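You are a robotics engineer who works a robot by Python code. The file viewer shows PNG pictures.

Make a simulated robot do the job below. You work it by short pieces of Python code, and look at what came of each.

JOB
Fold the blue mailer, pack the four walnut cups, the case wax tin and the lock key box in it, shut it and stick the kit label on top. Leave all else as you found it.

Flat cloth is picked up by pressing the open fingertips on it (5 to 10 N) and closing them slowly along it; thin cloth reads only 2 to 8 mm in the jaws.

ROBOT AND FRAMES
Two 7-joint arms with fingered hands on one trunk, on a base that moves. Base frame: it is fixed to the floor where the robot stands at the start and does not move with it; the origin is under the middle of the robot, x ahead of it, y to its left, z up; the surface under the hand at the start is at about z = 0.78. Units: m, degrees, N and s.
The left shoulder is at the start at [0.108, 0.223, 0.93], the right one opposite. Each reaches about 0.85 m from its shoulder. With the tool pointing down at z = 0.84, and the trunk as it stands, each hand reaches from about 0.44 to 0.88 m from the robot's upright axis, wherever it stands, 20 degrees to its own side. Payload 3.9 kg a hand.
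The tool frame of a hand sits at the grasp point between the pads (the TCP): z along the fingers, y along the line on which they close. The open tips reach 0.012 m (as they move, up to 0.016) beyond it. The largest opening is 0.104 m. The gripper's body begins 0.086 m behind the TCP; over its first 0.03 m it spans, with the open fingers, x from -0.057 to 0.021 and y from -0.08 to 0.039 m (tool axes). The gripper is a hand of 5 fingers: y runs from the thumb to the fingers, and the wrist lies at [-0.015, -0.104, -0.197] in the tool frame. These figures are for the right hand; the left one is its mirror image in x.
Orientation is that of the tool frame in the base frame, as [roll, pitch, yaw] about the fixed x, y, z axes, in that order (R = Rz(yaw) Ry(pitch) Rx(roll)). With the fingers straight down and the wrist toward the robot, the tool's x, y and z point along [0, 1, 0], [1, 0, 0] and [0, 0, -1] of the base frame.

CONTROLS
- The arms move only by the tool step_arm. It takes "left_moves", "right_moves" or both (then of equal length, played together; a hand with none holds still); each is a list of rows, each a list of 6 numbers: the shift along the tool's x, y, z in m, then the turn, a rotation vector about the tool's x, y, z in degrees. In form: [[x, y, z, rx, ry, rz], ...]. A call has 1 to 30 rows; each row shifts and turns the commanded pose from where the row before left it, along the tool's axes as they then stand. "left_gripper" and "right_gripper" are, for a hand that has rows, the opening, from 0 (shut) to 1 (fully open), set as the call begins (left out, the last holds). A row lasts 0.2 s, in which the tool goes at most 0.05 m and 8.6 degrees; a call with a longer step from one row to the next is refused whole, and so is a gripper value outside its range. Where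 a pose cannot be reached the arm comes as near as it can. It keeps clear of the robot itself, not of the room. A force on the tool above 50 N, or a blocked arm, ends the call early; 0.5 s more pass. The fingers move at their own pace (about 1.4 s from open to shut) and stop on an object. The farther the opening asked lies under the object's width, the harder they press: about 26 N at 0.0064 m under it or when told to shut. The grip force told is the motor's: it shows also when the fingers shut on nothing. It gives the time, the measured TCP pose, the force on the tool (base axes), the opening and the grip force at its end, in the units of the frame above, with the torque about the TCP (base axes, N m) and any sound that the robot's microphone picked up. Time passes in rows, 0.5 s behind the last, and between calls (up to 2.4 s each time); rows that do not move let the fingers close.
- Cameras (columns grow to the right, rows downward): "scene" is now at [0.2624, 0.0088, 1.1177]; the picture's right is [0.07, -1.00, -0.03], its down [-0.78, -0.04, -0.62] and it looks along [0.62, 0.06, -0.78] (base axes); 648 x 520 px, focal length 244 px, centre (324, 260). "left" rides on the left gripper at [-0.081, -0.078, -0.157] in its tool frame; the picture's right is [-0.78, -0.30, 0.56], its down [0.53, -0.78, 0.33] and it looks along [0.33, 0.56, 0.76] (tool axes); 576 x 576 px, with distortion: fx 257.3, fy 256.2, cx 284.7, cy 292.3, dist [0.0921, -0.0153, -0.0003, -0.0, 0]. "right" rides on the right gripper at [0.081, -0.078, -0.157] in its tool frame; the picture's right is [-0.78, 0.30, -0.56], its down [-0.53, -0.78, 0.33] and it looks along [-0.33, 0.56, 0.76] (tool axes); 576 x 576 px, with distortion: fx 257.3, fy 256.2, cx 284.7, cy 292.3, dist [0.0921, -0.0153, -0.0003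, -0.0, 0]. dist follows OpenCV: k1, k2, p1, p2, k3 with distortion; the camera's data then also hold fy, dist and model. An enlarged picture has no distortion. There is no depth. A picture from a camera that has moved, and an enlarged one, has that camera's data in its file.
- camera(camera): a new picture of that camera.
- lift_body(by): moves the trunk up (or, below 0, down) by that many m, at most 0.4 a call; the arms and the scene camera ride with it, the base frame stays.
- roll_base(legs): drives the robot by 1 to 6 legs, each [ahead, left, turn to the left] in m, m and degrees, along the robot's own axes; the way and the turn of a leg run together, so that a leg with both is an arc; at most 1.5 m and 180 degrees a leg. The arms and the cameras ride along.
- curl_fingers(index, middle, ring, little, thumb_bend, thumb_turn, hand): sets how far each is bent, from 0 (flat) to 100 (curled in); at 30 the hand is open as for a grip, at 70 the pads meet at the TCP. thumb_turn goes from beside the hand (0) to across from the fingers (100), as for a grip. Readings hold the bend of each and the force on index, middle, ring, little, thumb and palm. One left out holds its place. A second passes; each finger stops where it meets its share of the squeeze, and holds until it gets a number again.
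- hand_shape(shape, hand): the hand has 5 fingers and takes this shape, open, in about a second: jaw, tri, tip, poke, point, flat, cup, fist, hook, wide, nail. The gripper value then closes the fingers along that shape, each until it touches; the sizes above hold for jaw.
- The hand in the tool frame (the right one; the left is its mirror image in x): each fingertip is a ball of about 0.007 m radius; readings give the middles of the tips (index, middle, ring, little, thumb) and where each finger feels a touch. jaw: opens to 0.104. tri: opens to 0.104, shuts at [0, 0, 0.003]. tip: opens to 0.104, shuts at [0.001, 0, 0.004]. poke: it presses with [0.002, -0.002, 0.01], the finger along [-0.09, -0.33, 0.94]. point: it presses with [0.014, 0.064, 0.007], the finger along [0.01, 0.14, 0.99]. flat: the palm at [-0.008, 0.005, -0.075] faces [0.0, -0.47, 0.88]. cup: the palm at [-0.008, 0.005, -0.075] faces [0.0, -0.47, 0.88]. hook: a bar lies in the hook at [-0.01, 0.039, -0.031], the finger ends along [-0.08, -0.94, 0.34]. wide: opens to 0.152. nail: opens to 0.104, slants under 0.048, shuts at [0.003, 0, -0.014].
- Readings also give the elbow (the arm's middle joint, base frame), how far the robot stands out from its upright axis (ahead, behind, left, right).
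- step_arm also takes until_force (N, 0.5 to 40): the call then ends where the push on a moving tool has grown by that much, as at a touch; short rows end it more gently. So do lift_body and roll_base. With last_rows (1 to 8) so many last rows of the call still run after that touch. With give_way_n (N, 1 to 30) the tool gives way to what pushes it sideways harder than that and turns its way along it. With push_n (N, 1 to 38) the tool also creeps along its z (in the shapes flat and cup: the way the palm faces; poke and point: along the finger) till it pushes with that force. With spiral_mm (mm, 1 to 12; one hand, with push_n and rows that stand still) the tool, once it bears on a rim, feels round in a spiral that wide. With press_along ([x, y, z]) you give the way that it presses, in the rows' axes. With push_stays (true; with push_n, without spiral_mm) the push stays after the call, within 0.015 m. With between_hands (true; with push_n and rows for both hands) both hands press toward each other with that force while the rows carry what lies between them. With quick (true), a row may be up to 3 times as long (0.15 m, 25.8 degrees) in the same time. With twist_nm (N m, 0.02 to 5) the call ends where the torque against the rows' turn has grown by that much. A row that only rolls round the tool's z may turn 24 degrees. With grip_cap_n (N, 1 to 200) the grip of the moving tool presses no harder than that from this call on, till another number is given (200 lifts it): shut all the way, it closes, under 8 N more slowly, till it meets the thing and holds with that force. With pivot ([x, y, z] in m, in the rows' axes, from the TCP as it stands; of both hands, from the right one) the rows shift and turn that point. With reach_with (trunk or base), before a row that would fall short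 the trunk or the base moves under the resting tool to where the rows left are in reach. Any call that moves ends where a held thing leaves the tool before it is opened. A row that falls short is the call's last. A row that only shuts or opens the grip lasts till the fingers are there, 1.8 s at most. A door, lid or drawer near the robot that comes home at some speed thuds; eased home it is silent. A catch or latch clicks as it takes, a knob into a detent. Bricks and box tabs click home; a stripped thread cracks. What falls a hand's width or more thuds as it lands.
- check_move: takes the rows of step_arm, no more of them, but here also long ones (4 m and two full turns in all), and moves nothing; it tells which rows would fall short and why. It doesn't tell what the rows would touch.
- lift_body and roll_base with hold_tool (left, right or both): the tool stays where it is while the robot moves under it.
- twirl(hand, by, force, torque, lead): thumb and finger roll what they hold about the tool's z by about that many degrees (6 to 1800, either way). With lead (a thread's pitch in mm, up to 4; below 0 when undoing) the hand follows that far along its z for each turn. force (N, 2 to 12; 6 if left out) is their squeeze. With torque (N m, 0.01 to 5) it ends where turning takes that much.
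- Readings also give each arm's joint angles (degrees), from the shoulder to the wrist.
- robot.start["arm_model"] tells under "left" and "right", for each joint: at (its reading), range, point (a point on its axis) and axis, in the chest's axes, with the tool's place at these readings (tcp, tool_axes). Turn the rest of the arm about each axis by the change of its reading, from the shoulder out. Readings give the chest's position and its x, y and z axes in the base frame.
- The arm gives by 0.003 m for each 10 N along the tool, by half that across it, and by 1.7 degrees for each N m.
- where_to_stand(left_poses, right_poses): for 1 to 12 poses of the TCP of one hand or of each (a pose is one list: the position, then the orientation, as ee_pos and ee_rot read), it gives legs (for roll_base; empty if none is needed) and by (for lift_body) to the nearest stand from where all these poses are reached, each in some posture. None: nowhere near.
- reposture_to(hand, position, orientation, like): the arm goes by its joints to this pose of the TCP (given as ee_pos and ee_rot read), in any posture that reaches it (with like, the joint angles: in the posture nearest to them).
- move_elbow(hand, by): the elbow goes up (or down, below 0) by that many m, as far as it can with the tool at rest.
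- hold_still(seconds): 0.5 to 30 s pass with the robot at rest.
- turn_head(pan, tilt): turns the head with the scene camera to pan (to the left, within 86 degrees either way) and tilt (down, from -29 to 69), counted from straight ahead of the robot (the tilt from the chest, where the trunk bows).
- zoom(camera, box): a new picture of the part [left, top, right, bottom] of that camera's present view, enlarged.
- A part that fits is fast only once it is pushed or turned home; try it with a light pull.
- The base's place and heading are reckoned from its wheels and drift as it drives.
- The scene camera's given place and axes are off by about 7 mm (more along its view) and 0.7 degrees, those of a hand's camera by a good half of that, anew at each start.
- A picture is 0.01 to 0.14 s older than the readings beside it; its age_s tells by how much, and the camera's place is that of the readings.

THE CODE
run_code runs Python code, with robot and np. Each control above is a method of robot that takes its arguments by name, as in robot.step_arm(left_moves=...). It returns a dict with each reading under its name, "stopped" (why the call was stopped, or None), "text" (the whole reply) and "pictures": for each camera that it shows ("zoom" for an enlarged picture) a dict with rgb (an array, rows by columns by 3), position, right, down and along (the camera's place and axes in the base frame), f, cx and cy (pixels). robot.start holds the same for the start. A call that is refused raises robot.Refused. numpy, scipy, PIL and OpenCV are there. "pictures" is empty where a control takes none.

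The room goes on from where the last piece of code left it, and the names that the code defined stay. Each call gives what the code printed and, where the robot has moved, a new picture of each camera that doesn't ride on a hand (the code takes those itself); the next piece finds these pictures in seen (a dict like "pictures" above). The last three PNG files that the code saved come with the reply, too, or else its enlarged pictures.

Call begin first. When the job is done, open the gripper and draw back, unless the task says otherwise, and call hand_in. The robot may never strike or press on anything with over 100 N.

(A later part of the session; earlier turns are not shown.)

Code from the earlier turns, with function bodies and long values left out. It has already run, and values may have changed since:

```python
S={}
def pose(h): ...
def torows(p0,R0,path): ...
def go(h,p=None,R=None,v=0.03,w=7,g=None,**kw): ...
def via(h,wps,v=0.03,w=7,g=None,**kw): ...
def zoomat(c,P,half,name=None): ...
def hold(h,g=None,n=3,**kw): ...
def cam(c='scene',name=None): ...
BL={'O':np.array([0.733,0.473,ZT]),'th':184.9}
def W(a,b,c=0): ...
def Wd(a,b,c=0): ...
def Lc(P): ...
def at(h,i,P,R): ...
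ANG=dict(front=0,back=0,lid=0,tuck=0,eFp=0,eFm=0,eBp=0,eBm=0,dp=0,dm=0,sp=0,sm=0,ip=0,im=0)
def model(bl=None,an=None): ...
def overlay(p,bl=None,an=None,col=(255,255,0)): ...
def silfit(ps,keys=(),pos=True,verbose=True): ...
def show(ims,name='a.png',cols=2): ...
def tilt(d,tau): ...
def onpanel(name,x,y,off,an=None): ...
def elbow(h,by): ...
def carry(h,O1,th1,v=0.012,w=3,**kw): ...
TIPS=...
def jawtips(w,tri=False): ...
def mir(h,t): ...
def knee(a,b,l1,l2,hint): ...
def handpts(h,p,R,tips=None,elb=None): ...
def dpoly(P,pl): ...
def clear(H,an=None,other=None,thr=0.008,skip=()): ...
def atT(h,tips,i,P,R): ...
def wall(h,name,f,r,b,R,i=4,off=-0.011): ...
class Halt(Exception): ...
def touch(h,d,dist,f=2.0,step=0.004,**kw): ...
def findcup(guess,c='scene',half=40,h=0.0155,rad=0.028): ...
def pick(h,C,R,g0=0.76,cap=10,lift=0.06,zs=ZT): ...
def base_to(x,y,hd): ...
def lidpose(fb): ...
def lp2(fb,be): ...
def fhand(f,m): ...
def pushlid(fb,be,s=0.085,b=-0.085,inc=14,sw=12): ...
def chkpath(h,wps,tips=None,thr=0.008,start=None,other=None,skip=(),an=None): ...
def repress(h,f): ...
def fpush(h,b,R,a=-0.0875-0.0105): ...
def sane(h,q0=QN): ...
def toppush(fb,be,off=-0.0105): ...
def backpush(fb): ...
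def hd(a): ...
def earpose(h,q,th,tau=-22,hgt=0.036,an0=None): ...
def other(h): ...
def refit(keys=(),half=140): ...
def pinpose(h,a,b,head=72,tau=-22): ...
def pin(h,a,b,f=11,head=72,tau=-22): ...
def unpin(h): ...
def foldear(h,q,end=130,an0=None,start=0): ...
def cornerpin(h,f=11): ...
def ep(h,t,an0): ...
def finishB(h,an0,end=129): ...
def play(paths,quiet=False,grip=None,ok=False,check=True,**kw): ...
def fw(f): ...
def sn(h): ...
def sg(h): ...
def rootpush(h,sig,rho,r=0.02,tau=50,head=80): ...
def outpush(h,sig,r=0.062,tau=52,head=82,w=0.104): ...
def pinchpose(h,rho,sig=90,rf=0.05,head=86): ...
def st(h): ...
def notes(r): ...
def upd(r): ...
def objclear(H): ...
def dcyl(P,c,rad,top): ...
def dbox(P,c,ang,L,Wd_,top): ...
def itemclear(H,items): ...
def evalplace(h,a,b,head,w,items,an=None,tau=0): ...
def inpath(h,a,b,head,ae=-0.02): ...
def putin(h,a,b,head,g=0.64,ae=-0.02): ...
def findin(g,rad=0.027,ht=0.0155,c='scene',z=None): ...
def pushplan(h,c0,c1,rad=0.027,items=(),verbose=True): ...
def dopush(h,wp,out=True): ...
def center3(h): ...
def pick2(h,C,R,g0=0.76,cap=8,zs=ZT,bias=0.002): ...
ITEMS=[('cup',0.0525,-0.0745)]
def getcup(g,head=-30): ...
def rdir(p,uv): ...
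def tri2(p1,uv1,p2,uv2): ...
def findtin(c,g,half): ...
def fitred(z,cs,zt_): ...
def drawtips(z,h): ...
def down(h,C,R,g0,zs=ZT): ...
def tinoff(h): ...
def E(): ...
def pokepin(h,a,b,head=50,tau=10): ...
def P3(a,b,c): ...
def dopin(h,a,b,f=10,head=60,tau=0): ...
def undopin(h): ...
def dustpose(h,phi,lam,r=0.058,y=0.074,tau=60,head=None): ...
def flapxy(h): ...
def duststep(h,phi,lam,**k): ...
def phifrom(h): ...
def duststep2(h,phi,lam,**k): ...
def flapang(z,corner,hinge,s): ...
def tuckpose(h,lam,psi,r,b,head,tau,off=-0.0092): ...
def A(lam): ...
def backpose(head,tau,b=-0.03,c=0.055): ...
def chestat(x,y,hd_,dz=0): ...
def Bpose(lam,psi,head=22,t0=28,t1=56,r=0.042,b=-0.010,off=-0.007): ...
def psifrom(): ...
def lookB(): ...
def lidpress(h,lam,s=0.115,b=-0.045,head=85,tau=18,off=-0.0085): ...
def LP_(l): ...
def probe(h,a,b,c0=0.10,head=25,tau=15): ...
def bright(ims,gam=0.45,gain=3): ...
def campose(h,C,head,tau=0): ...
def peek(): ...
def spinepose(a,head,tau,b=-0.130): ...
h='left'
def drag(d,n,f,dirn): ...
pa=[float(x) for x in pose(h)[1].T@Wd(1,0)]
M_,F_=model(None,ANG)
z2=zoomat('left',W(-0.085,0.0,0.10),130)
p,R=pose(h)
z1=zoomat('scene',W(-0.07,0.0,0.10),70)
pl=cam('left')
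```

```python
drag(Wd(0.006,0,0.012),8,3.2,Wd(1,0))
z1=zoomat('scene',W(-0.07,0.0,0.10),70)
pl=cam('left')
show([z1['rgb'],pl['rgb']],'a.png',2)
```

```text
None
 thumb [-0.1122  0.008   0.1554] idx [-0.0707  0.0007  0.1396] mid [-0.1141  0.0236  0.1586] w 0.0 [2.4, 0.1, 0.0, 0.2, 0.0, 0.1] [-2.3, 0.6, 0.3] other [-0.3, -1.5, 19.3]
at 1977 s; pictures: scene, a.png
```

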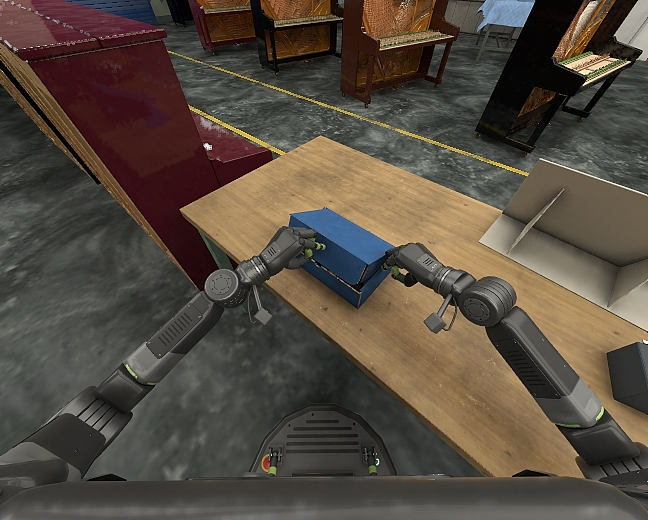

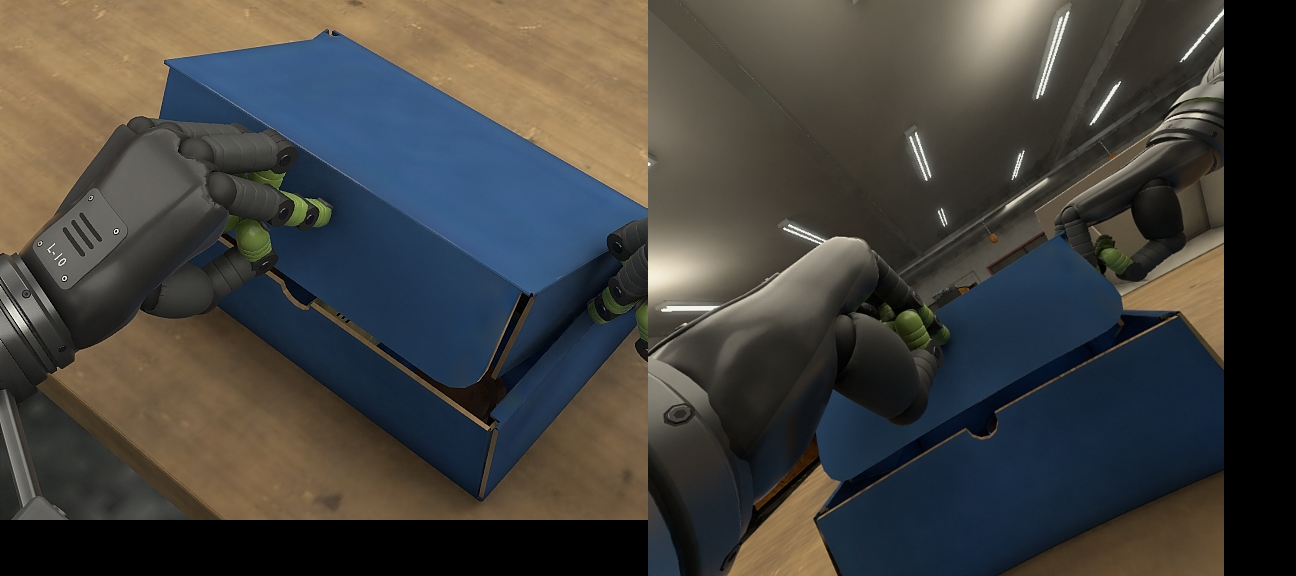

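```python
p,R=pose(h)
go(h,p+Wd(-0.03,0,0.004),R,quiet=True,v=0.006); go(h,p+Wd(-0.07,0,0.0),R,quiet=True,v=0.02); st(h)
pr,Rr=pose('right')
go('right',pr+[0,0,0.012],Rr,quiet=True,v=0.006); go('right',pr+Wd(0,-0.05,0.03),Rr,quiet=True,v=0.02); st('right')
z1=zoomat('scene',W(-0.05,0.0,0.10),80)
pl=cam('left'); pr_=cam('right')
show([z1['rgb'],overlay(z1,an=dict(ANG,lid=58,tuck=80)),pl['rgb'],pr_['rgb']],'a.png',2)
```

```text
thumb [-0.1825  0.0067  0.1556] idx [-0.1426  0.0005  0.1385] mid [-0.1845  0.0223  0.1588] w 0.0 [0.0, 0.0, 0.0, 0.1, 0.1, 0.0] [-0.3, 0.0, 0.3] other [0.0, -0.9, 20.4]
 thumb [ 1.000e-04 -2.078e-01  1.497e-01] idx [ 0.0099 -0.1823  0.1157] mid [ 0.0136 -0.2148  0.1543] w 0.0 [0.0, 0.0, 0.0, 0.0, 0.0, 0.1] [0.0, -0.3, -0.4] other [-0.2, 0.2, 0.4]
at 1982 s; pictures: scene, a.png
```

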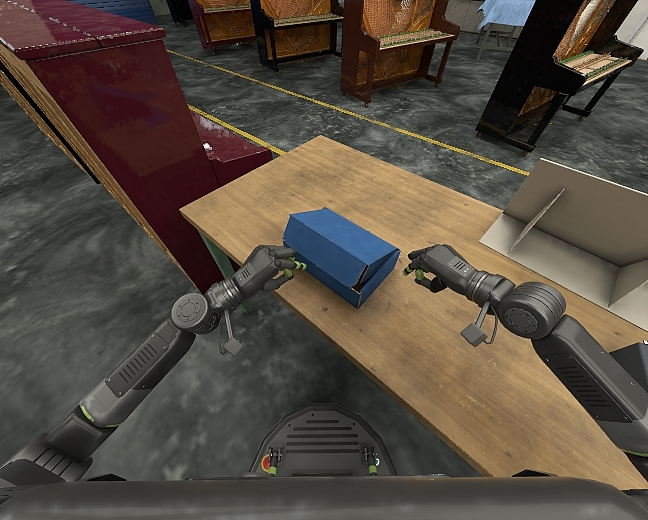

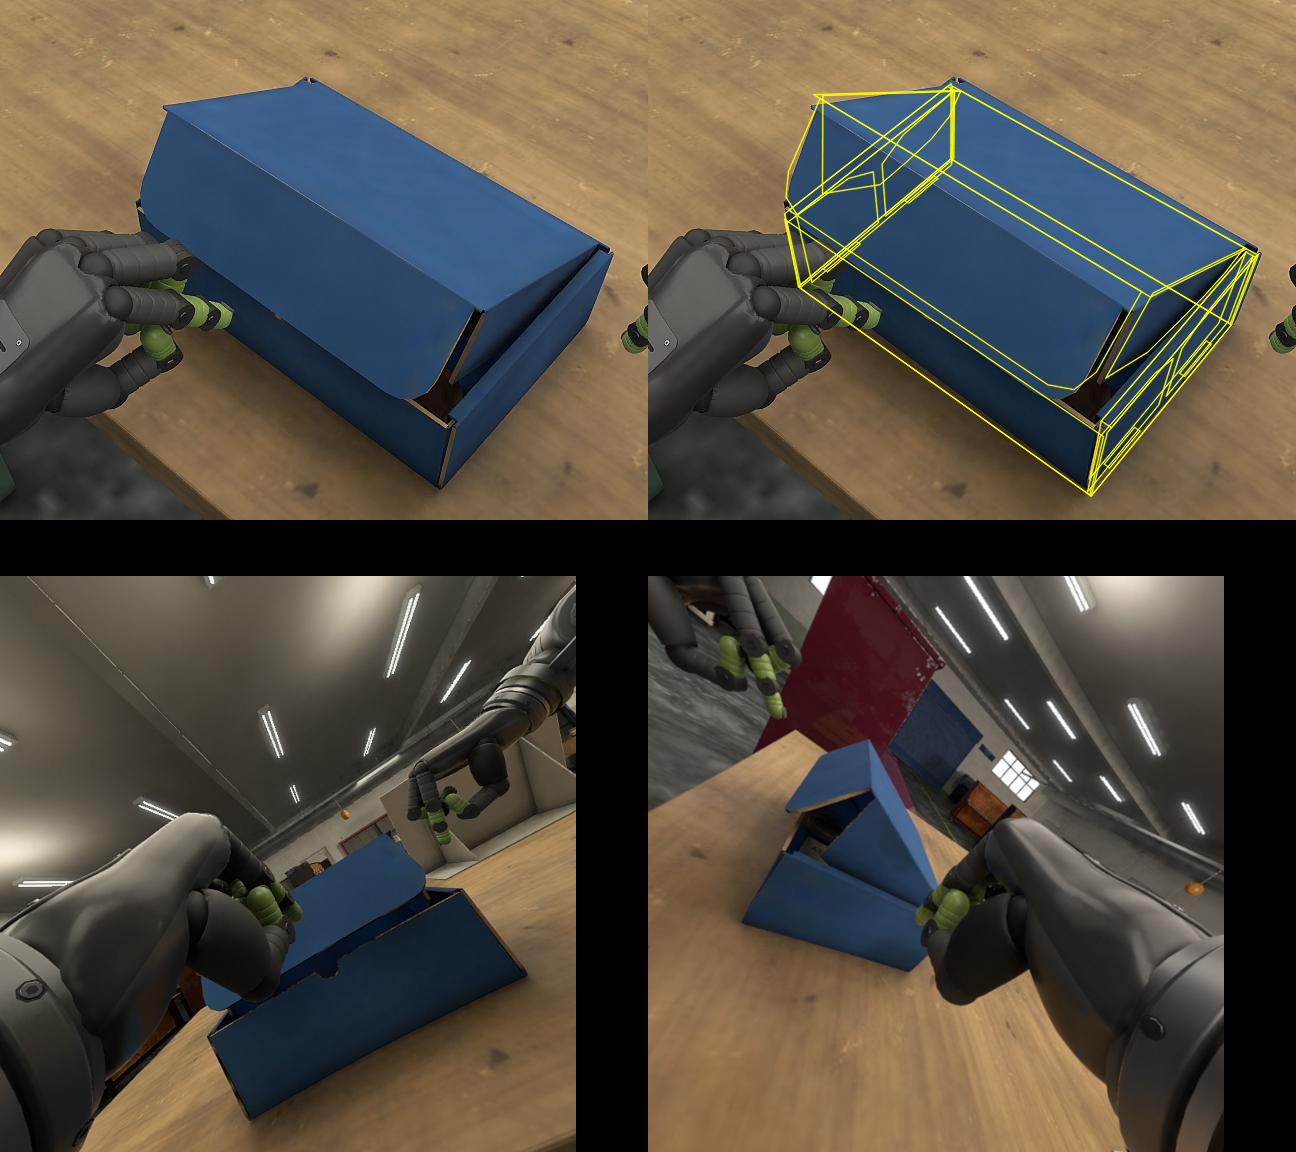

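```python
ANG.update(lid=62,tuck=80)
z1=zoomat('scene',W(-0.02,0.0,0.08),85)
z2=zoomat('right',W(-0.02,-0.05,0.08),140)
BL0=dict(BL)
silfit([z1],('lid','tuck'),True)
show([overlay(z1),overlay(z2)],'a.png',2)
M_,F_=model(None,ANG)
for k in ('tuck','dm'):
    print(k,np.round([Lc(q) for q in M_[k]],4).tolist())
print(ITEMS)
lam0=ANG['lid']
for lam in (45,35,25,15,0):
    ANG['lid']=lam; print(lam,end=' '); wp=pushplan('right',(-0.044,-0.089),(-0.040,-0.068))
ANG['lid']=lam0
```

```text
O [0.5953 0.5226 0.78  ] th 353.44 {'lid': np.float64(62.6), 'tuck': np.float64(77.6)}
tuck [[-0.0617, -0.117, 0.1573], [-0.0617, 0.117, 0.1573], [-0.0937, 0.117, 0.1189], [-0.1033, 0.111, 0.1074], [-0.1071, 0.097, 0.1028], [-0.1071, -0.097, 0.1028], [-0.1033, -0.111, 0.1074], [-0.0937, -0.117, 0.1189]]
dm [[0.0866, -0.121, 0.0805], [0.073, -0.1186, 0.0651], [0.0515, -0.1165, 0.0573], [0.0209, -0.1144, 0.0536], [-0.0082, -0.1125, 0.0519], [-0.065, -0.1125, 0.0813], [-0.0554, -0.121, 0.1541]]
[('cup', 0.0525, -0.0745), ('cup', np.float64(-0.04401129531860351), np.float64(-0.08282111358642578)), ('cup', np.float64(0.05362908935546875), np.float64(0.0747904052734375)), ('cup', np.float64(-0.04585722348093986), np.float64(0.07825581325590611)), ('tin', 0.052, -0.003), ('key', -0.026, -0.002, -4)]
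45 [(-13, 0, 20), (-15, 20, 10), (-15, 20, 20), (-16, 0, 10), (-17, 40, 20), (-17, 60, 20)]
35 [(-12, 60, 20), (-13, 0, 20), (-14, 80, 20), (-15, 20, 10), (-15, 20, 20), (-16, 0, 0)]
25 [(-12, 60, 20), (-12, 80, 20), (-13, 40, 0), (-13, 0, 20), (-14, 20, 0), (-15, 20, 10)]
15 [(-12, 60, 20), (-12, 80, 20), (-13, 40, 0), (-13, 80, 10), (-13, 0, 20), (-14, 20, 0)]
0 [(-11, 40, -10), (-11, 60, -10), (-12, 60, 20), (-12, 80, 10), (-12, 80, 20), (-13, 40, 0)]
at 1982 s; pictures: a.png
```

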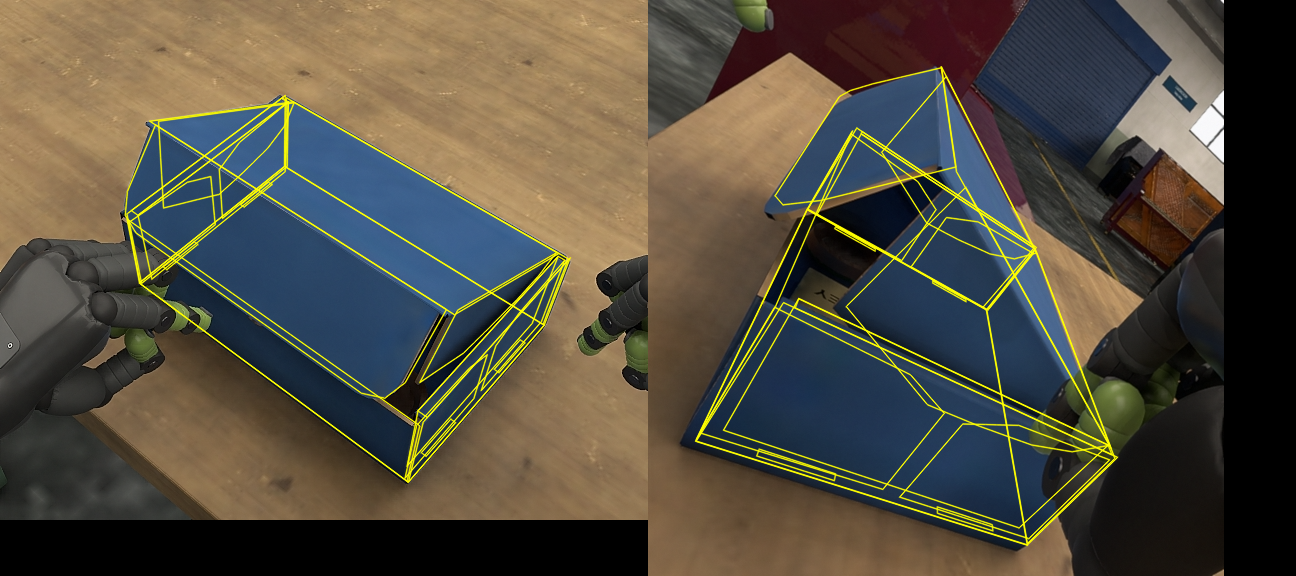

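```python
lam0=ANG['lid']
for hh_ in ('right','left'):
  s_=1 if hh_=='left' else -1
  for lam in (45,35,25,10):
    best=[]
    for hh in (-20,0,20,40,60,80):
        for tau in (-15,-5,5,15,25):
            R=tilt(hd(-s_*hh),tau); m=30; why=None
            for t in ((-0.044,-0.085,0.017),(-0.040,-0.055,0.017),(-0.044,-0.08,0.04)):
                p=atT(hh_,TIPS['poke'],0,P3(*t),R)
                c={k_:v for k_,v in clear(handpts(hh_,p,R,TIPS['poke']),{'lid':lam},None,0.03).items() if not(k_.endswith('bottom') or k_.endswith('table'))}
                if c and min(c.values())<m: m=min(c.values()); why=min(c,key=c.get)
            best.append((m,hh,tau,why))
    best.sort(key=lambda b:-b[0]); print(hh_,lam,best[:4])
```

```text
right 45 [(-15, -20, 15, 'th0/front'), (-16, 0, 25, 'th0/front'), (-17, -20, 5, 'palm/tuck'), (-17, -20, 25, 'th0/front')]
right 35 [(-10, -20, 5, 'f3p/eFm'), (-11, 0, 5, 'palm/dm'), (-15, -20, 15, 'th0/front'), (-16, 0, 25, 'th0/front')]
right 25 [(-10, -20, -5, 'f3k/sm'), (-10, -20, 5, 'f3p/eFm'), (-10, 0, 5, 'f3p/km'), (-11, 0, -5, 'palm/dm')]
right 10 [(-3, 60, -5, 'palm/dm'), (-4, 40, -15, 'palm/dm'), (-8, 40, -5, 'f3k/im'), (-9, 0, -15, 'f3d/km')]
left 45 [(-15, -20, 15, 'th0/front'), (-16, 0, 25, 'th0/front'), (-17, -20, 5, 'palm/tuck'), (-17, -20, 25, 'th0/front')]
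left 35 [(-4, -20, 5, 'th0/front'), (-5, 60, 25, 'th0/front'), (-6, 20, 5, 'th0/front'), (-7, 0, 5, 'th0/front')]
left 25 [(7, -20, -5, 'th0/front'), (4, 0, -5, 'th0/front'), (2, 60, 15, 'th0/front'), (1, 20, -5, 'f0p/dm')]
left 10 [(15, 0, -15, 'th0/front'), (12, -20, -15, 'th0/im'), (9, 80, 25, 'wrist/dp'), (7, -20, -5, 'th0/front')]
at 1982 s; pictures: none, as the robot has not moved
```

```python
z3=zoomat('left',W(-0.08,-0.03,0.07),170)
silfit([z2,z3,z1],('lid','tuck'),True)
show([overlay(z1),overlay(z2),overlay(z3)],'a.png',2)
def hingept(rad,ang,b):
    # point at radius rad from the lid hinge, ang degrees above the horizontal toward the front
    return P3(0.0875-rad*np.cos(np.radians(ang)),b,0.080+rad*np.sin(np.radians(ang)))
M_,F_=model(None,ANG); tt=Lc(M_['tuck'][4]); print(tt, np.hypot(tt[0]-0.0875,tt[2]-0.08), np.degrees(np.arctan2(tt[2]-0.08,0.0875-tt[0])))
```

```text
O [0.5926 0.5214 0.78  ] th 352.85 {'lid': np.float64(62.9), 'tuck': np.float64(80.5)}
[-0.10433771  0.097       0.09957786] 0.19283412268122163 5.82710445181348
at 1982 s; pictures: a.png
```

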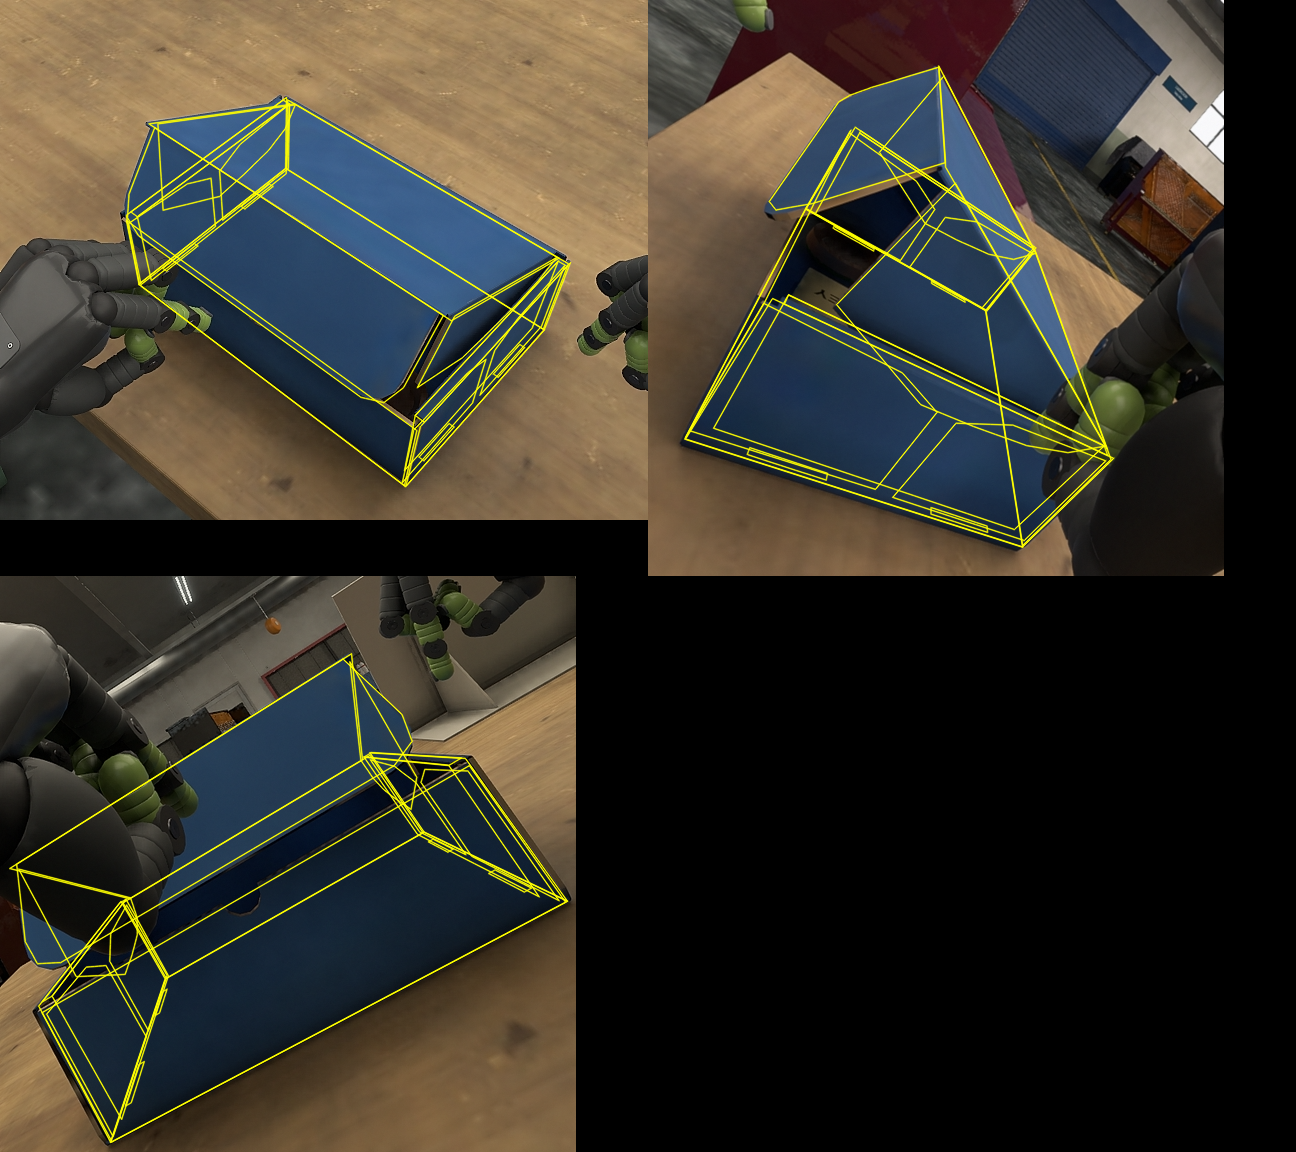

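```python
h='left'
RN2=tilt(hd(-15),68)
def underedge(lam,da=0.011,dc=-0.0095):
    e=onpanel('tuck',0.071,0.0,0,{'lid':lam}); return (atT(h,TIPS['poke'],0,e+Wd(da,0,dc),RN2),RN2)
w0=[(atT(h,TIPS['poke'],0,P3(-0.135,0.0,0.084),RN2),RN2),(atT(h,TIPS['poke'],0,P3(-0.096,0.0,0.084),RN2),RN2)]
print(chkpath(h,w0,tips=TIPS['poke']))
for lam in (60,50,40):
    p_,R_=underedge(lam); print(lam,np.round(Lc(p_),3),clear(handpts(h,p_,R_,TIPS['poke']),{'lid':lam},None,0.008))
via(h,w0[:1],v=0.02,quiet=True); st(h)
via(h,w0[1:],v=0.008,quiet=True,until_force=3,ok=True); st(h)
z1=zoomat('scene',W(-0.07,0.0,0.10),60); z2=zoomat('right',P3(-0.09,0,0.09),60)
show([z1['rgb'],z2['rgb']],'a.png',2)
```

```text
{'f0d/front': -2, 'f0d/tuck': -3}
60 [-0.095  0.003  0.101] {'f0d/tuck': -9}
50 [-0.087  0.003  0.134] {'f0d/tuck': -9}
40 [-0.073  0.003  0.164] {'f0d/tuck': -9}
 thumb [-0.1776  0.0062  0.0999] idx [-0.1362 -0.0004  0.0871] mid [-0.1799  0.0219  0.1024] w 0.0 [0.0, 0.0, 0.0, 0.1, 0.1, 0.1] [0.2, -0.3, -0.3] other [-0.1, 0.1, -0.3]
 thumb [-0.1372  0.0062  0.0966] idx [-0.0959 -0.0004  0.0835] mid [-0.1395  0.0219  0.0991] w 0.0 [0.6, 0.0, 0.0, 0.0, 0.1, 0.0] [-1.1, -0.2, 0.1] other [0.1, -0.4, -0.2]
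at 1986 s; pictures: scene, a.png
```

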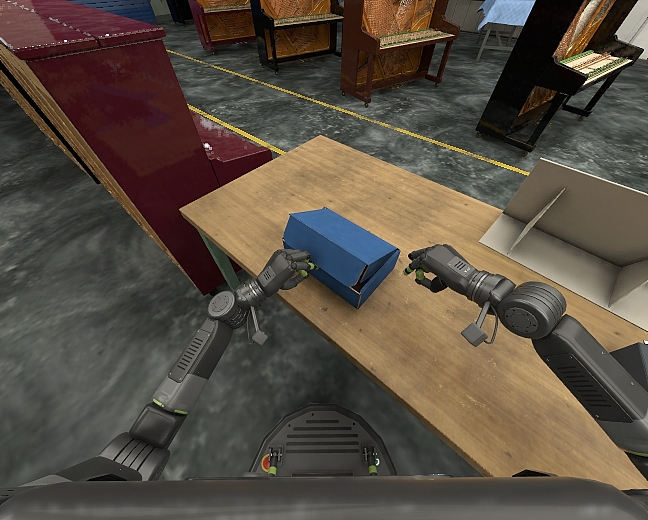

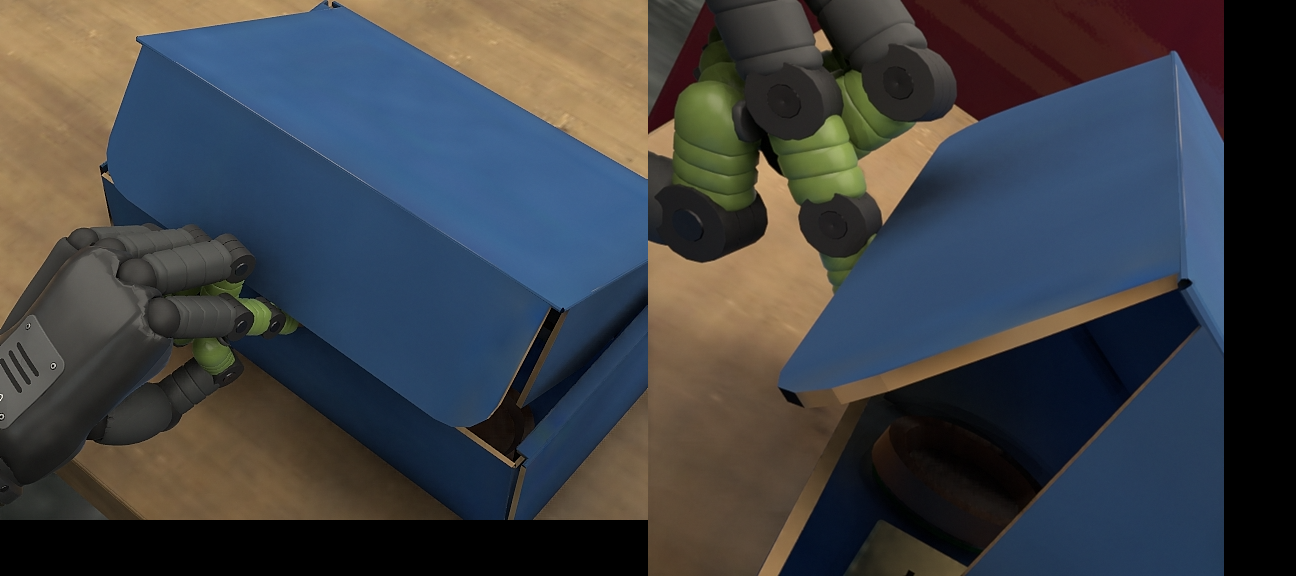

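```python
wp=[underedge(l,0.012,-0.012) for l in (60,56,52)]
via(h,wp,v=0.008,quiet=True,until_force=4,ok=True); st(h)
wp=[underedge(l,0.012,-0.012) for l in (48,44,41)]
via(h,wp,v=0.008,quiet=True,until_force=4,ok=True); st(h)
z1=zoomat('scene',W(-0.02,0.0,0.12),90); z2=zoomat('right',P3(-0.02,-0.08,0.12),170)
ANG['lid']=42
silfit([z1,z2],('lid','tuck'),False)
show([overlay(z1),overlay(z2)],'a.png',2)
```

```text
thumb [-0.1283  0.0077  0.1359] idx [-0.0865  0.0002  0.1234] mid [-0.1304  0.0234  0.1384] w 0.0 [0.8, 0.1, 0.0, 0.1, 0.1, 0.0] [-0.5, -0.4, -1.4] other [-0.5, -0.1, -0.3]
 thumb [-0.1128  0.0088  0.1715] idx [-0.0711  0.0018  0.1585] mid [-0.1151  0.0245  0.1741] w 0.0 [0.7, 0.0, 0.1, 0.0, 0.0, 0.0] [-0.5, -0.7, -0.5] other [-0.7, -0.1, -0.3]
O [0.5926 0.5214 0.78  ] th 352.85 {'lid': np.float64(38.6), 'tuck': np.float64(84.2)}
at 1990 s; pictures: scene, a.png
```

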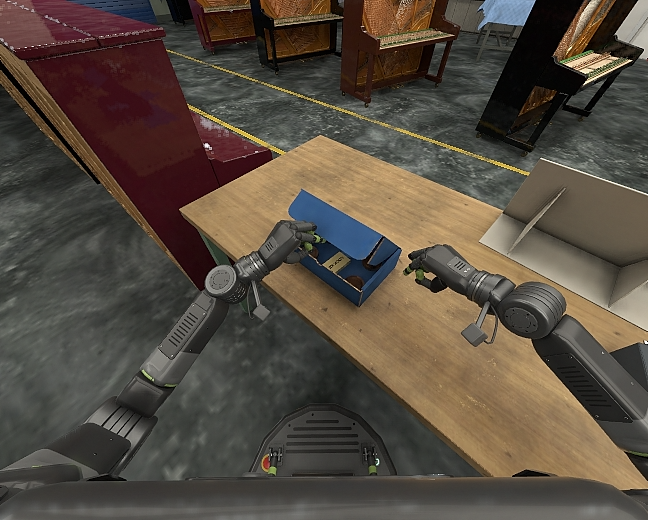

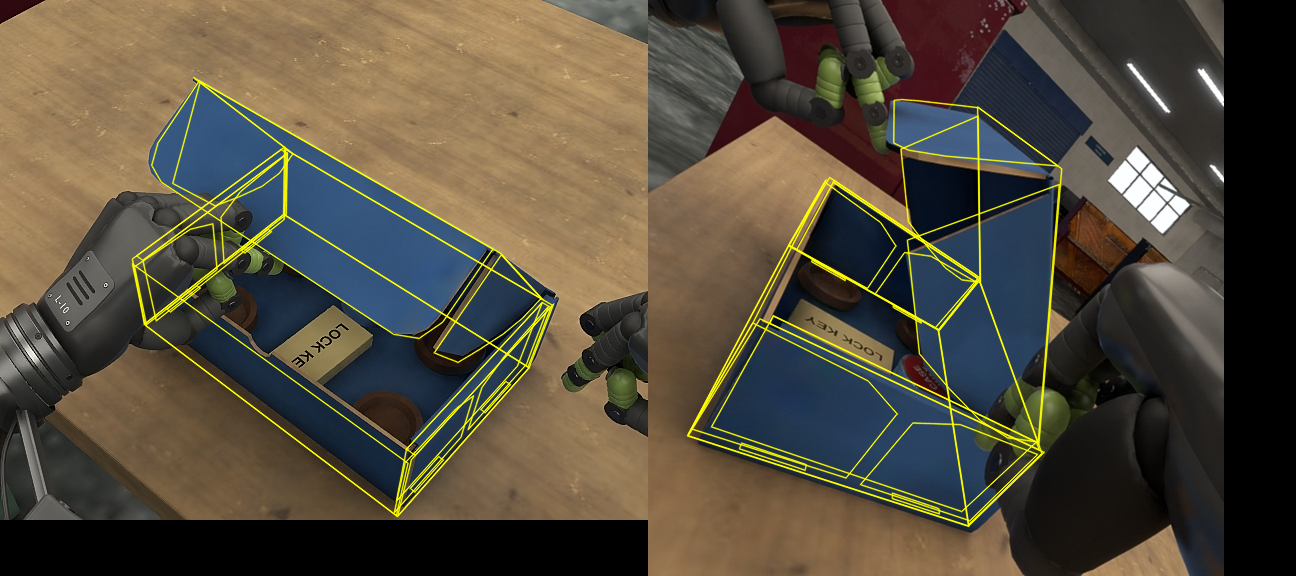

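```python
silfit([z1,z2],('lid','tuck'),True)
def flapedge(lam,head=75,tau=66,s=0.122,dep=0.069+0.0085,b=-0.100):
    l=np.radians(lam); a=0.0875-s*np.sin(l)-dep*np.cos(l); c=0.080+s*np.cos(l)-dep*np.sin(l)
    R=tilt(hd(head),tau); return atT('right',TIPS['poke'],0,P3(a,b,c),R),R
HL=handpts('left',*pose('left'),TIPS['poke'])
for head in (60,75,90):
  for tau in (50,66):
    out=[]
    for lam in (39,25,8):
        p_,R_=flapedge(lam,head,tau); c=clear(handpts('right',p_,R_,TIPS['poke']),{'lid':lam},HL,0.008); out.append(c)
    t=robot.check_move(right_moves=torows(*pose('right'),[flapedge(l,head,tau) for l in (39,25,8)]))['text'][:40]
    print(head,tau,t,out)
```

```text
O [0.599  0.5204 0.78  ] th 352.62 {'lid': np.float64(40.3), 'tuck': np.float64(79.1)}
60 50 every row is in reach
right fingertips a [{'f2k/dm': 0, 'f1p/dm': 4, 'f2d/dm': 1, 'f0d/dm': -3, 'f2p/dm': 0, 'f1k/dm': 3, 'f1d/dm': 4, 'f0p/tuck': 3, 'f1p/tuck': -1, 'f1k/tuck': 6, 'f1d/tuck': 6, 'hands': (94, 'f0d', 'f0d')}, {'f2k/dm': 7, 'f2d/dm': 8, 'f0d/dm': 0, 'f2p/dm': 7, 'f0p/tuck': 8, 'f1p/tuck': -4, 'f1k/tuck': 0, 'f1d/tuck': 1, 'hands': (95, 'f0d', 'f0d')}, {'f0d/dm': 4, 'f2k/tuck': 7, 'f1p/tuck': -2, 'f2d/tuck': 7, 'f2p/tuck': 6, 'f1k/tuck': -1, 'f1d/tuck': -1, 'hands': (112, 'f0d', 'f0d')}]
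60 66 every row is in reach
right fingertips a [{'f0d/dm': -3, 'hands': (94, 'f0d', 'f0d')}, {'f0d/dm': 1, 'hands': (95, 'f0d', 'f0d')}, {'f0d/dm': 4, 'hands': (112, 'f0d', 'f0d')}]
75 50 every row is in reach
right fingertips a [{'f2k/dm': -5, 'f1p/dm': 1, 'f2d/dm': -5, 'f0d/dm': -5, 'f2p/dm': -6, 'f1k/dm': -2, 'f1d/dm': 0, 'f0p/tuck': 6, 'f1p/tuck': 0, 'f1k/tuck': 8, 'hands': (94, 'f0d', 'f0d')}, {'f2k/dm': 0, 'f2d/dm': 1, 'f0d/dm': -2, 'f2p/dm': 0, 'f1k/dm': 7, 'f1p/tuck': -5, 'f2p/tuck': 8, 'f1k/tuck': 1, 'f1d/tuck': 2, 'hands': (95, 'f0d', 'f0d')}, {'f0d/dm': 2, 'f2k/tuck': 3, 'f1p/tuck': -4, 'f2d/tuck': 3, 'f2p/tuck': 2, 'f1k/tuck': -3, 'f1d/tuck': -2, 'hands': (112, 'f0d', 'f0d')}]
75 66 every row is in reach
right fingertips a [{'f2k/dm': 8, 'f1p/dm': 4, 'f0d/dm': -6, 'f2p/dm': 7, 'f1k/dm': 5, 'f1d/dm': 5, 'hands': (94, 'f0d', 'f0d')}, {'f0d/dm': -2, 'hands': (95, 'f0d', 'f0d')}, {'f0d/dm': 2, 'hands': (112, 'f0d', 'f0d')}]
90 50 every row is in reach
right fingertips a [{'f3k/lid': 7, 'f3d/lid': 7, 'f3p/lid': 6, 'f2k/dm': -9, 'f0p/dm': 5, 'f1p/dm': 0, 'f2d/dm': -7, 'f0d/dm': -7, 'f2p/dm': -10, 'f3k/dm': -1, 'f1k/dm': -6, 'f3d/dm': -1, 'th1/dm': 7, 'f1d/dm': -5, 'f3p/dm': -2, 'f1p/tuck': 1, 'hands': (94, 'f0d', 'f0d')}, {'f2k/dm': -7, 'f2d/dm': -5, 'f0d/dm': -5, 'f2p/dm': -5, 'f3k/dm': -1, 'f1k/dm': 1, 'f3d/dm': 0, 'th1/dm': 7, 'f1d/dm': 5, 'f3p/dm': -1, 'f1p/tuck': -5, 'f2p/tuck': 4, 'f1k/tuck': 2, 'f1d/tuck': 2, 'hands': (95, 'f0d', 'f0d')}, {'f2k/dm': 4, 'f0d/dm': -1, 'f3k/dm': 7, 'th1/dm': 8, 'f3p/dm': 7, 'f2k/tuck': 1, 'f1p/tuck': -7, 'f2d/tuck': 1, 'f2p/tuck': -3, 'f3k/tuck': 5, 'f1k/tuck': -3, 'f3d/tuck': 6, 'f1d/tuck': -2, 'f3p/tuck': 5, 'hands': (112, 'f0d', 'f0d')}]
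90 66 every row is in reach
right fingertips a [{'f2k/dm': 1, 'f1p/dm': -2, 'f2d/dm': 1, 'f0d/dm': -8, 'f2p/dm': 0, 'f1k/dm': -1, 'f1d/dm': -1, 'hands': (94, 'f0d', 'f0d')}, {'f2k/dm': 2, 'f1p/dm': 7, 'f2d/dm': 2, 'f0d/dm': -6, 'f2p/dm': 1, 'f1k/dm': 6, 'f1d/dm': 8, 'hands': (95, 'f0d', 'f0d')}, {'f2k/dm': 8, 'f0d/dm': -2, 'th1/dm': 8, 'f1p/tuck': 6, 'f1k/tuck': 6, 'f1d/tuck': 7, 'hands': (112, 'f0d', 'f0d')}]
at 1990 s; pictures: scene
```

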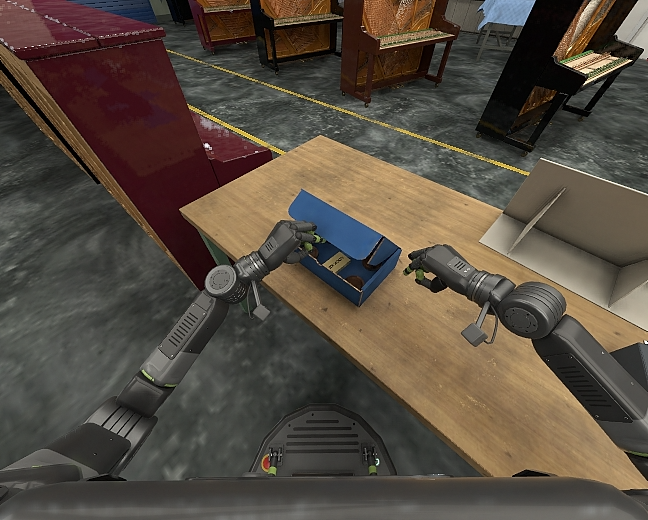

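```python
FE=lambda lam,dep=0.0785,b=-0.100,s=0.120: flapedge(lam,74,68,s,dep,b)
w0=[FE(40,0.087,-0.17),FE(40,0.087,-0.101)]
print(chkpath('right',w0,tips=TIPS['poke']))
via('right',w0[:1],v=0.025,quiet=True)
via('right',w0[1:],v=0.012,quiet=True,until_force=3,ok=True); st('right')
z1=zoomat('scene',W(-0.02,-0.08,0.12),60); z2=zoomat('left',P3(-0.04,-0.11,0.12),90)
show([z1['rgb'],z2['rgb']],'a.png',2)
```

```text
{'f0d/dm': 3, 'f1p/dm': 8}
 thumb [-0.0697 -0.1406  0.1293] idx [-0.0545 -0.1019  0.1163] mid [-0.0572 -0.1503  0.1308] w 0.0 [0.0, 0.0, 0.0, 0.1, 0.0, 0.1] [0.0, 0.6, 0.4] other [0.2, 0.3, -0.8]
at 1995 s; pictures: scene, a.png
```

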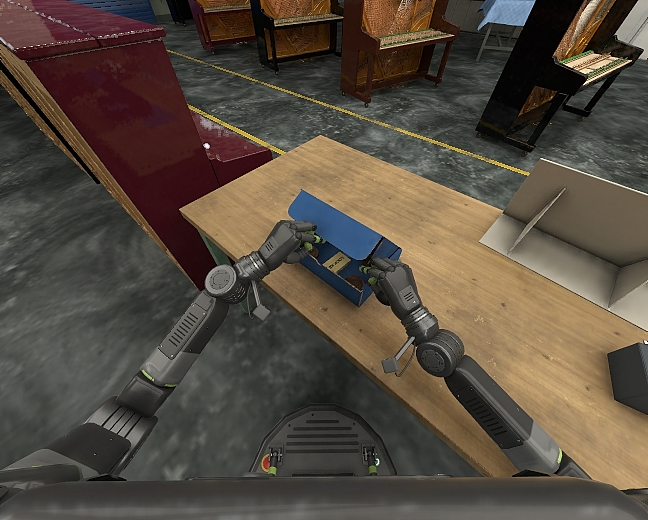

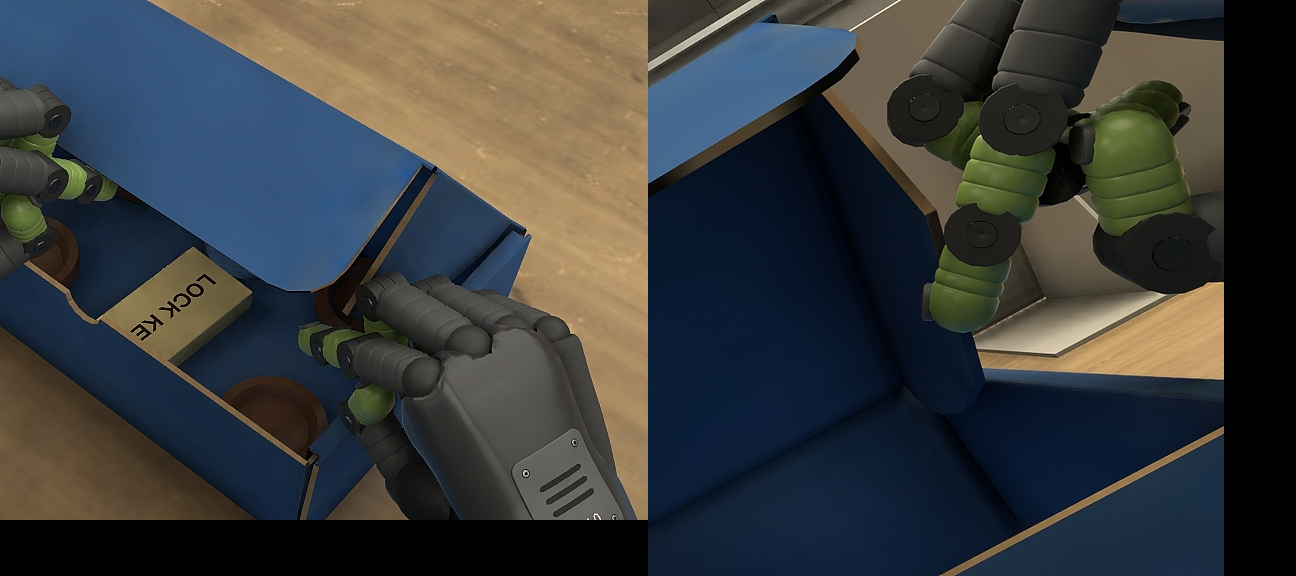

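```python
FE=lambda lam,dep=0.0785,b=-0.096,s=0.116: flapedge(lam,72,68,s,dep,b)
via('right',[FE(40,0.087)],v=0.006,quiet=True)
via('right',[FE(40,0.081),FE(36,0.081),FE(32,0.080),FE(28,0.079)],v=0.008,quiet=True,until_force=4,ok=True); st('right'); print(S['right_finger touches'] if 'right_finger touches' in S else [k for k in S if k.startswith('right')])
z1=zoomat('scene',W(-0.02,0.0,0.12),90); z2=zoomat('left',P3(-0.03,-0.11,0.14),110)
show([z1['rgb'],z2['rgb']],'a.png',2)
```

```text
thumb [-0.0526 -0.1335  0.1579] idx [-0.0357 -0.0956  0.1449] mid [-0.0406 -0.1437  0.1594] w 0.0 [0.0, 0.7, 0.0, 0.0, 0.1, 0.1] [0.1, 0.1, -0.2] other [-0.2, 0.1, 0.0]
['right_ee_pos', 'right_ee_rot', 'right_wrist_force', 'right_torque', 'right_grip_width', 'right_finger_force', 'right_shape', 'right_bend', 'right_finger forces', 'right_fingertips', 'right_joint angles', 'right_elbow', "right joints allow a turn about the tool's z of", 'right hand out of reach, approached as far as the arm can', 'right_mean force', 'right_touch', 'right_still pressing with']
at 1998 s; pictures: scene, a.png
```

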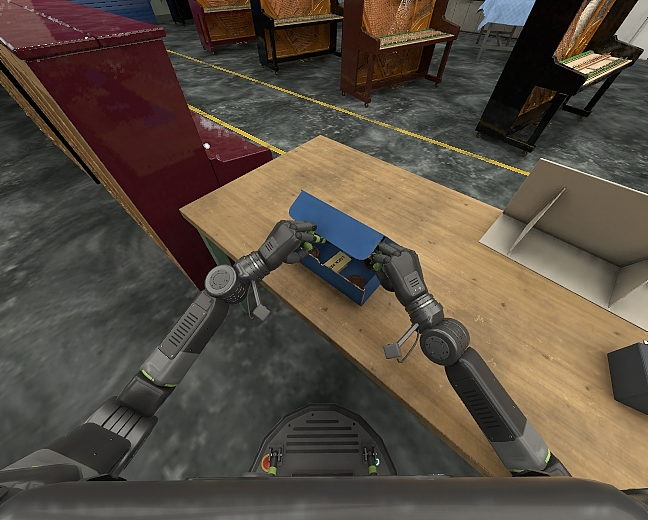

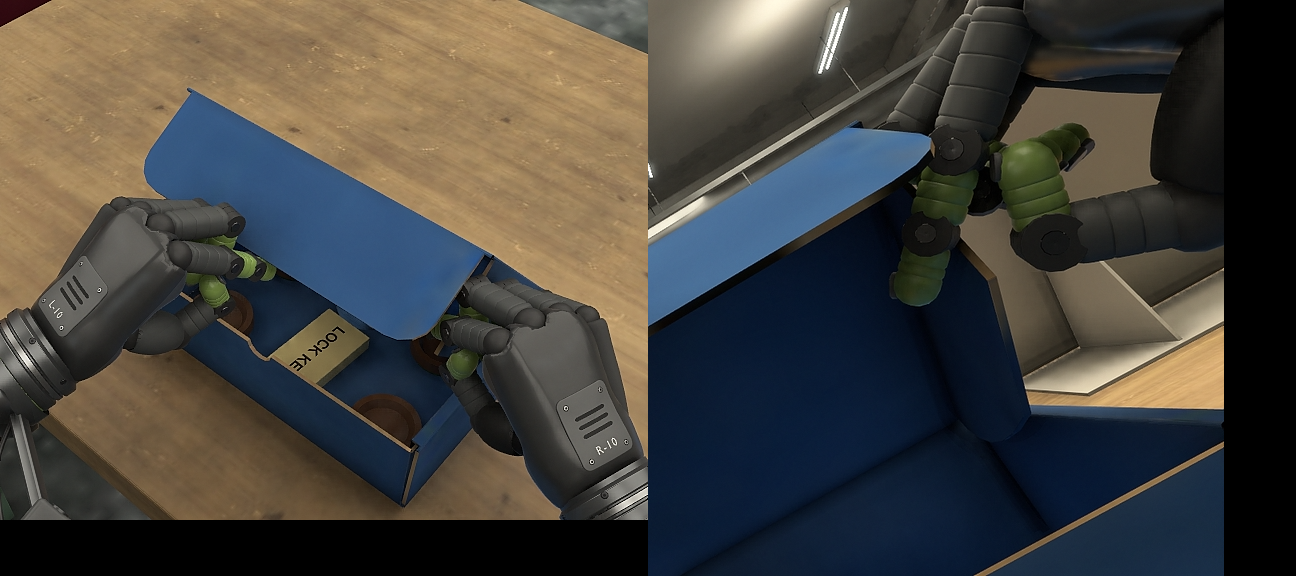

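```python
pr,Rr=pose('right')
go('right',pr-hd(72)*0.06-np.array([0,0,0.004]),Rr,v=0.008,quiet=True); st('right'); st('left')
z1=zoomat('scene',W(-0.0,0.0,0.10),90); z2=zoomat('right',P3(-0.0,-0.05,0.1),200); z3=zoomat('left',P3(-0.04,-0.03,0.1),230)
silfit([z1,z2,z3],('lid','tuck'),True)
show([overlay(z1),overlay(z2),overlay(z3)],'a.png',2); st('left')
```

```text
thumb [-0.0723 -0.1921  0.154 ] idx [-0.0559 -0.1539  0.1395] mid [-0.0603 -0.2023  0.1555] w 0.0 [0.0, 0.0, 0.0, 0.1, 0.1, 0.1] [0.3, 0.2, 0.0] other [-1.9, -0.3, -0.4]
 thumb [-0.1199  0.0085  0.1718] idx [-0.0798  0.0005  0.1584] mid [-0.1222  0.0242  0.1744] w 0.0 [0.8, 0.0, 0.0, 0.1, 0.0, 0.0] [-1.9, -0.3, -0.4] other [0.3, 0.2, 0.0]
O [0.6018 0.5172 0.78  ] th 354.64 {'lid': np.float64(41.1), 'tuck': np.float64(77.6)}
 thumb [-0.1226  0.0156  0.1718] idx [-0.0829  0.0062  0.1584] mid [-0.1244  0.0313  0.1744] w 0.0 [0.8, 0.0, 0.0, 0.1, 0.0, 0.0] [-1.9, -0.3, -0.4] other [0.3, 0.2, 0.0]
at 2000 s; pictures: scene, a.png
```

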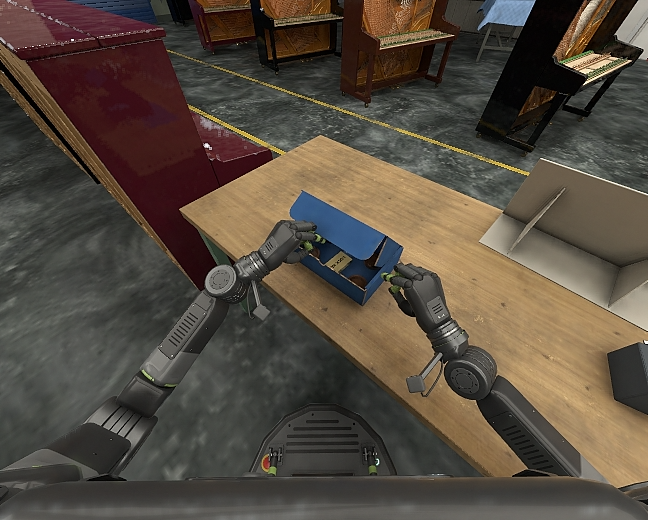

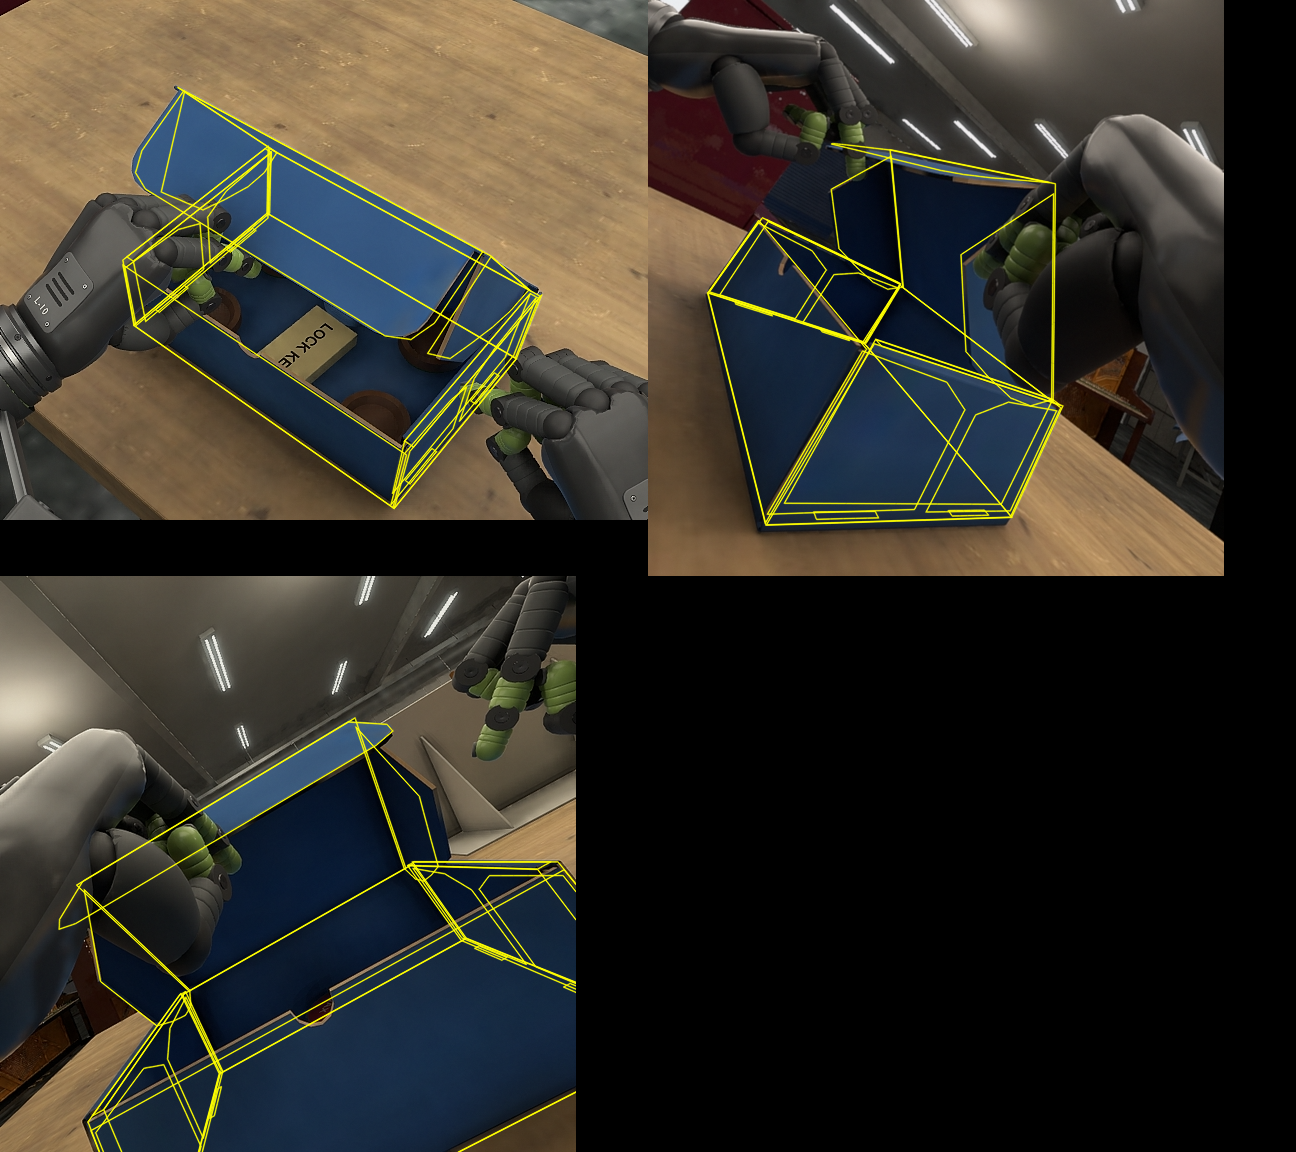

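```python
M_,F_=model(None,ANG); C_=M_['dm'][5]; print(Lc(C_))
za=zoomat('left',C_,50); zb=zoomat('right',C_,50); zc=zoomat('scene',C_,30)
show([overlay(za),overlay(zb),overlay(zc)],'a.png',2)
```

```text
[-0.05386235 -0.11253008  0.13719438]
at 2000 s; pictures: a.png
```

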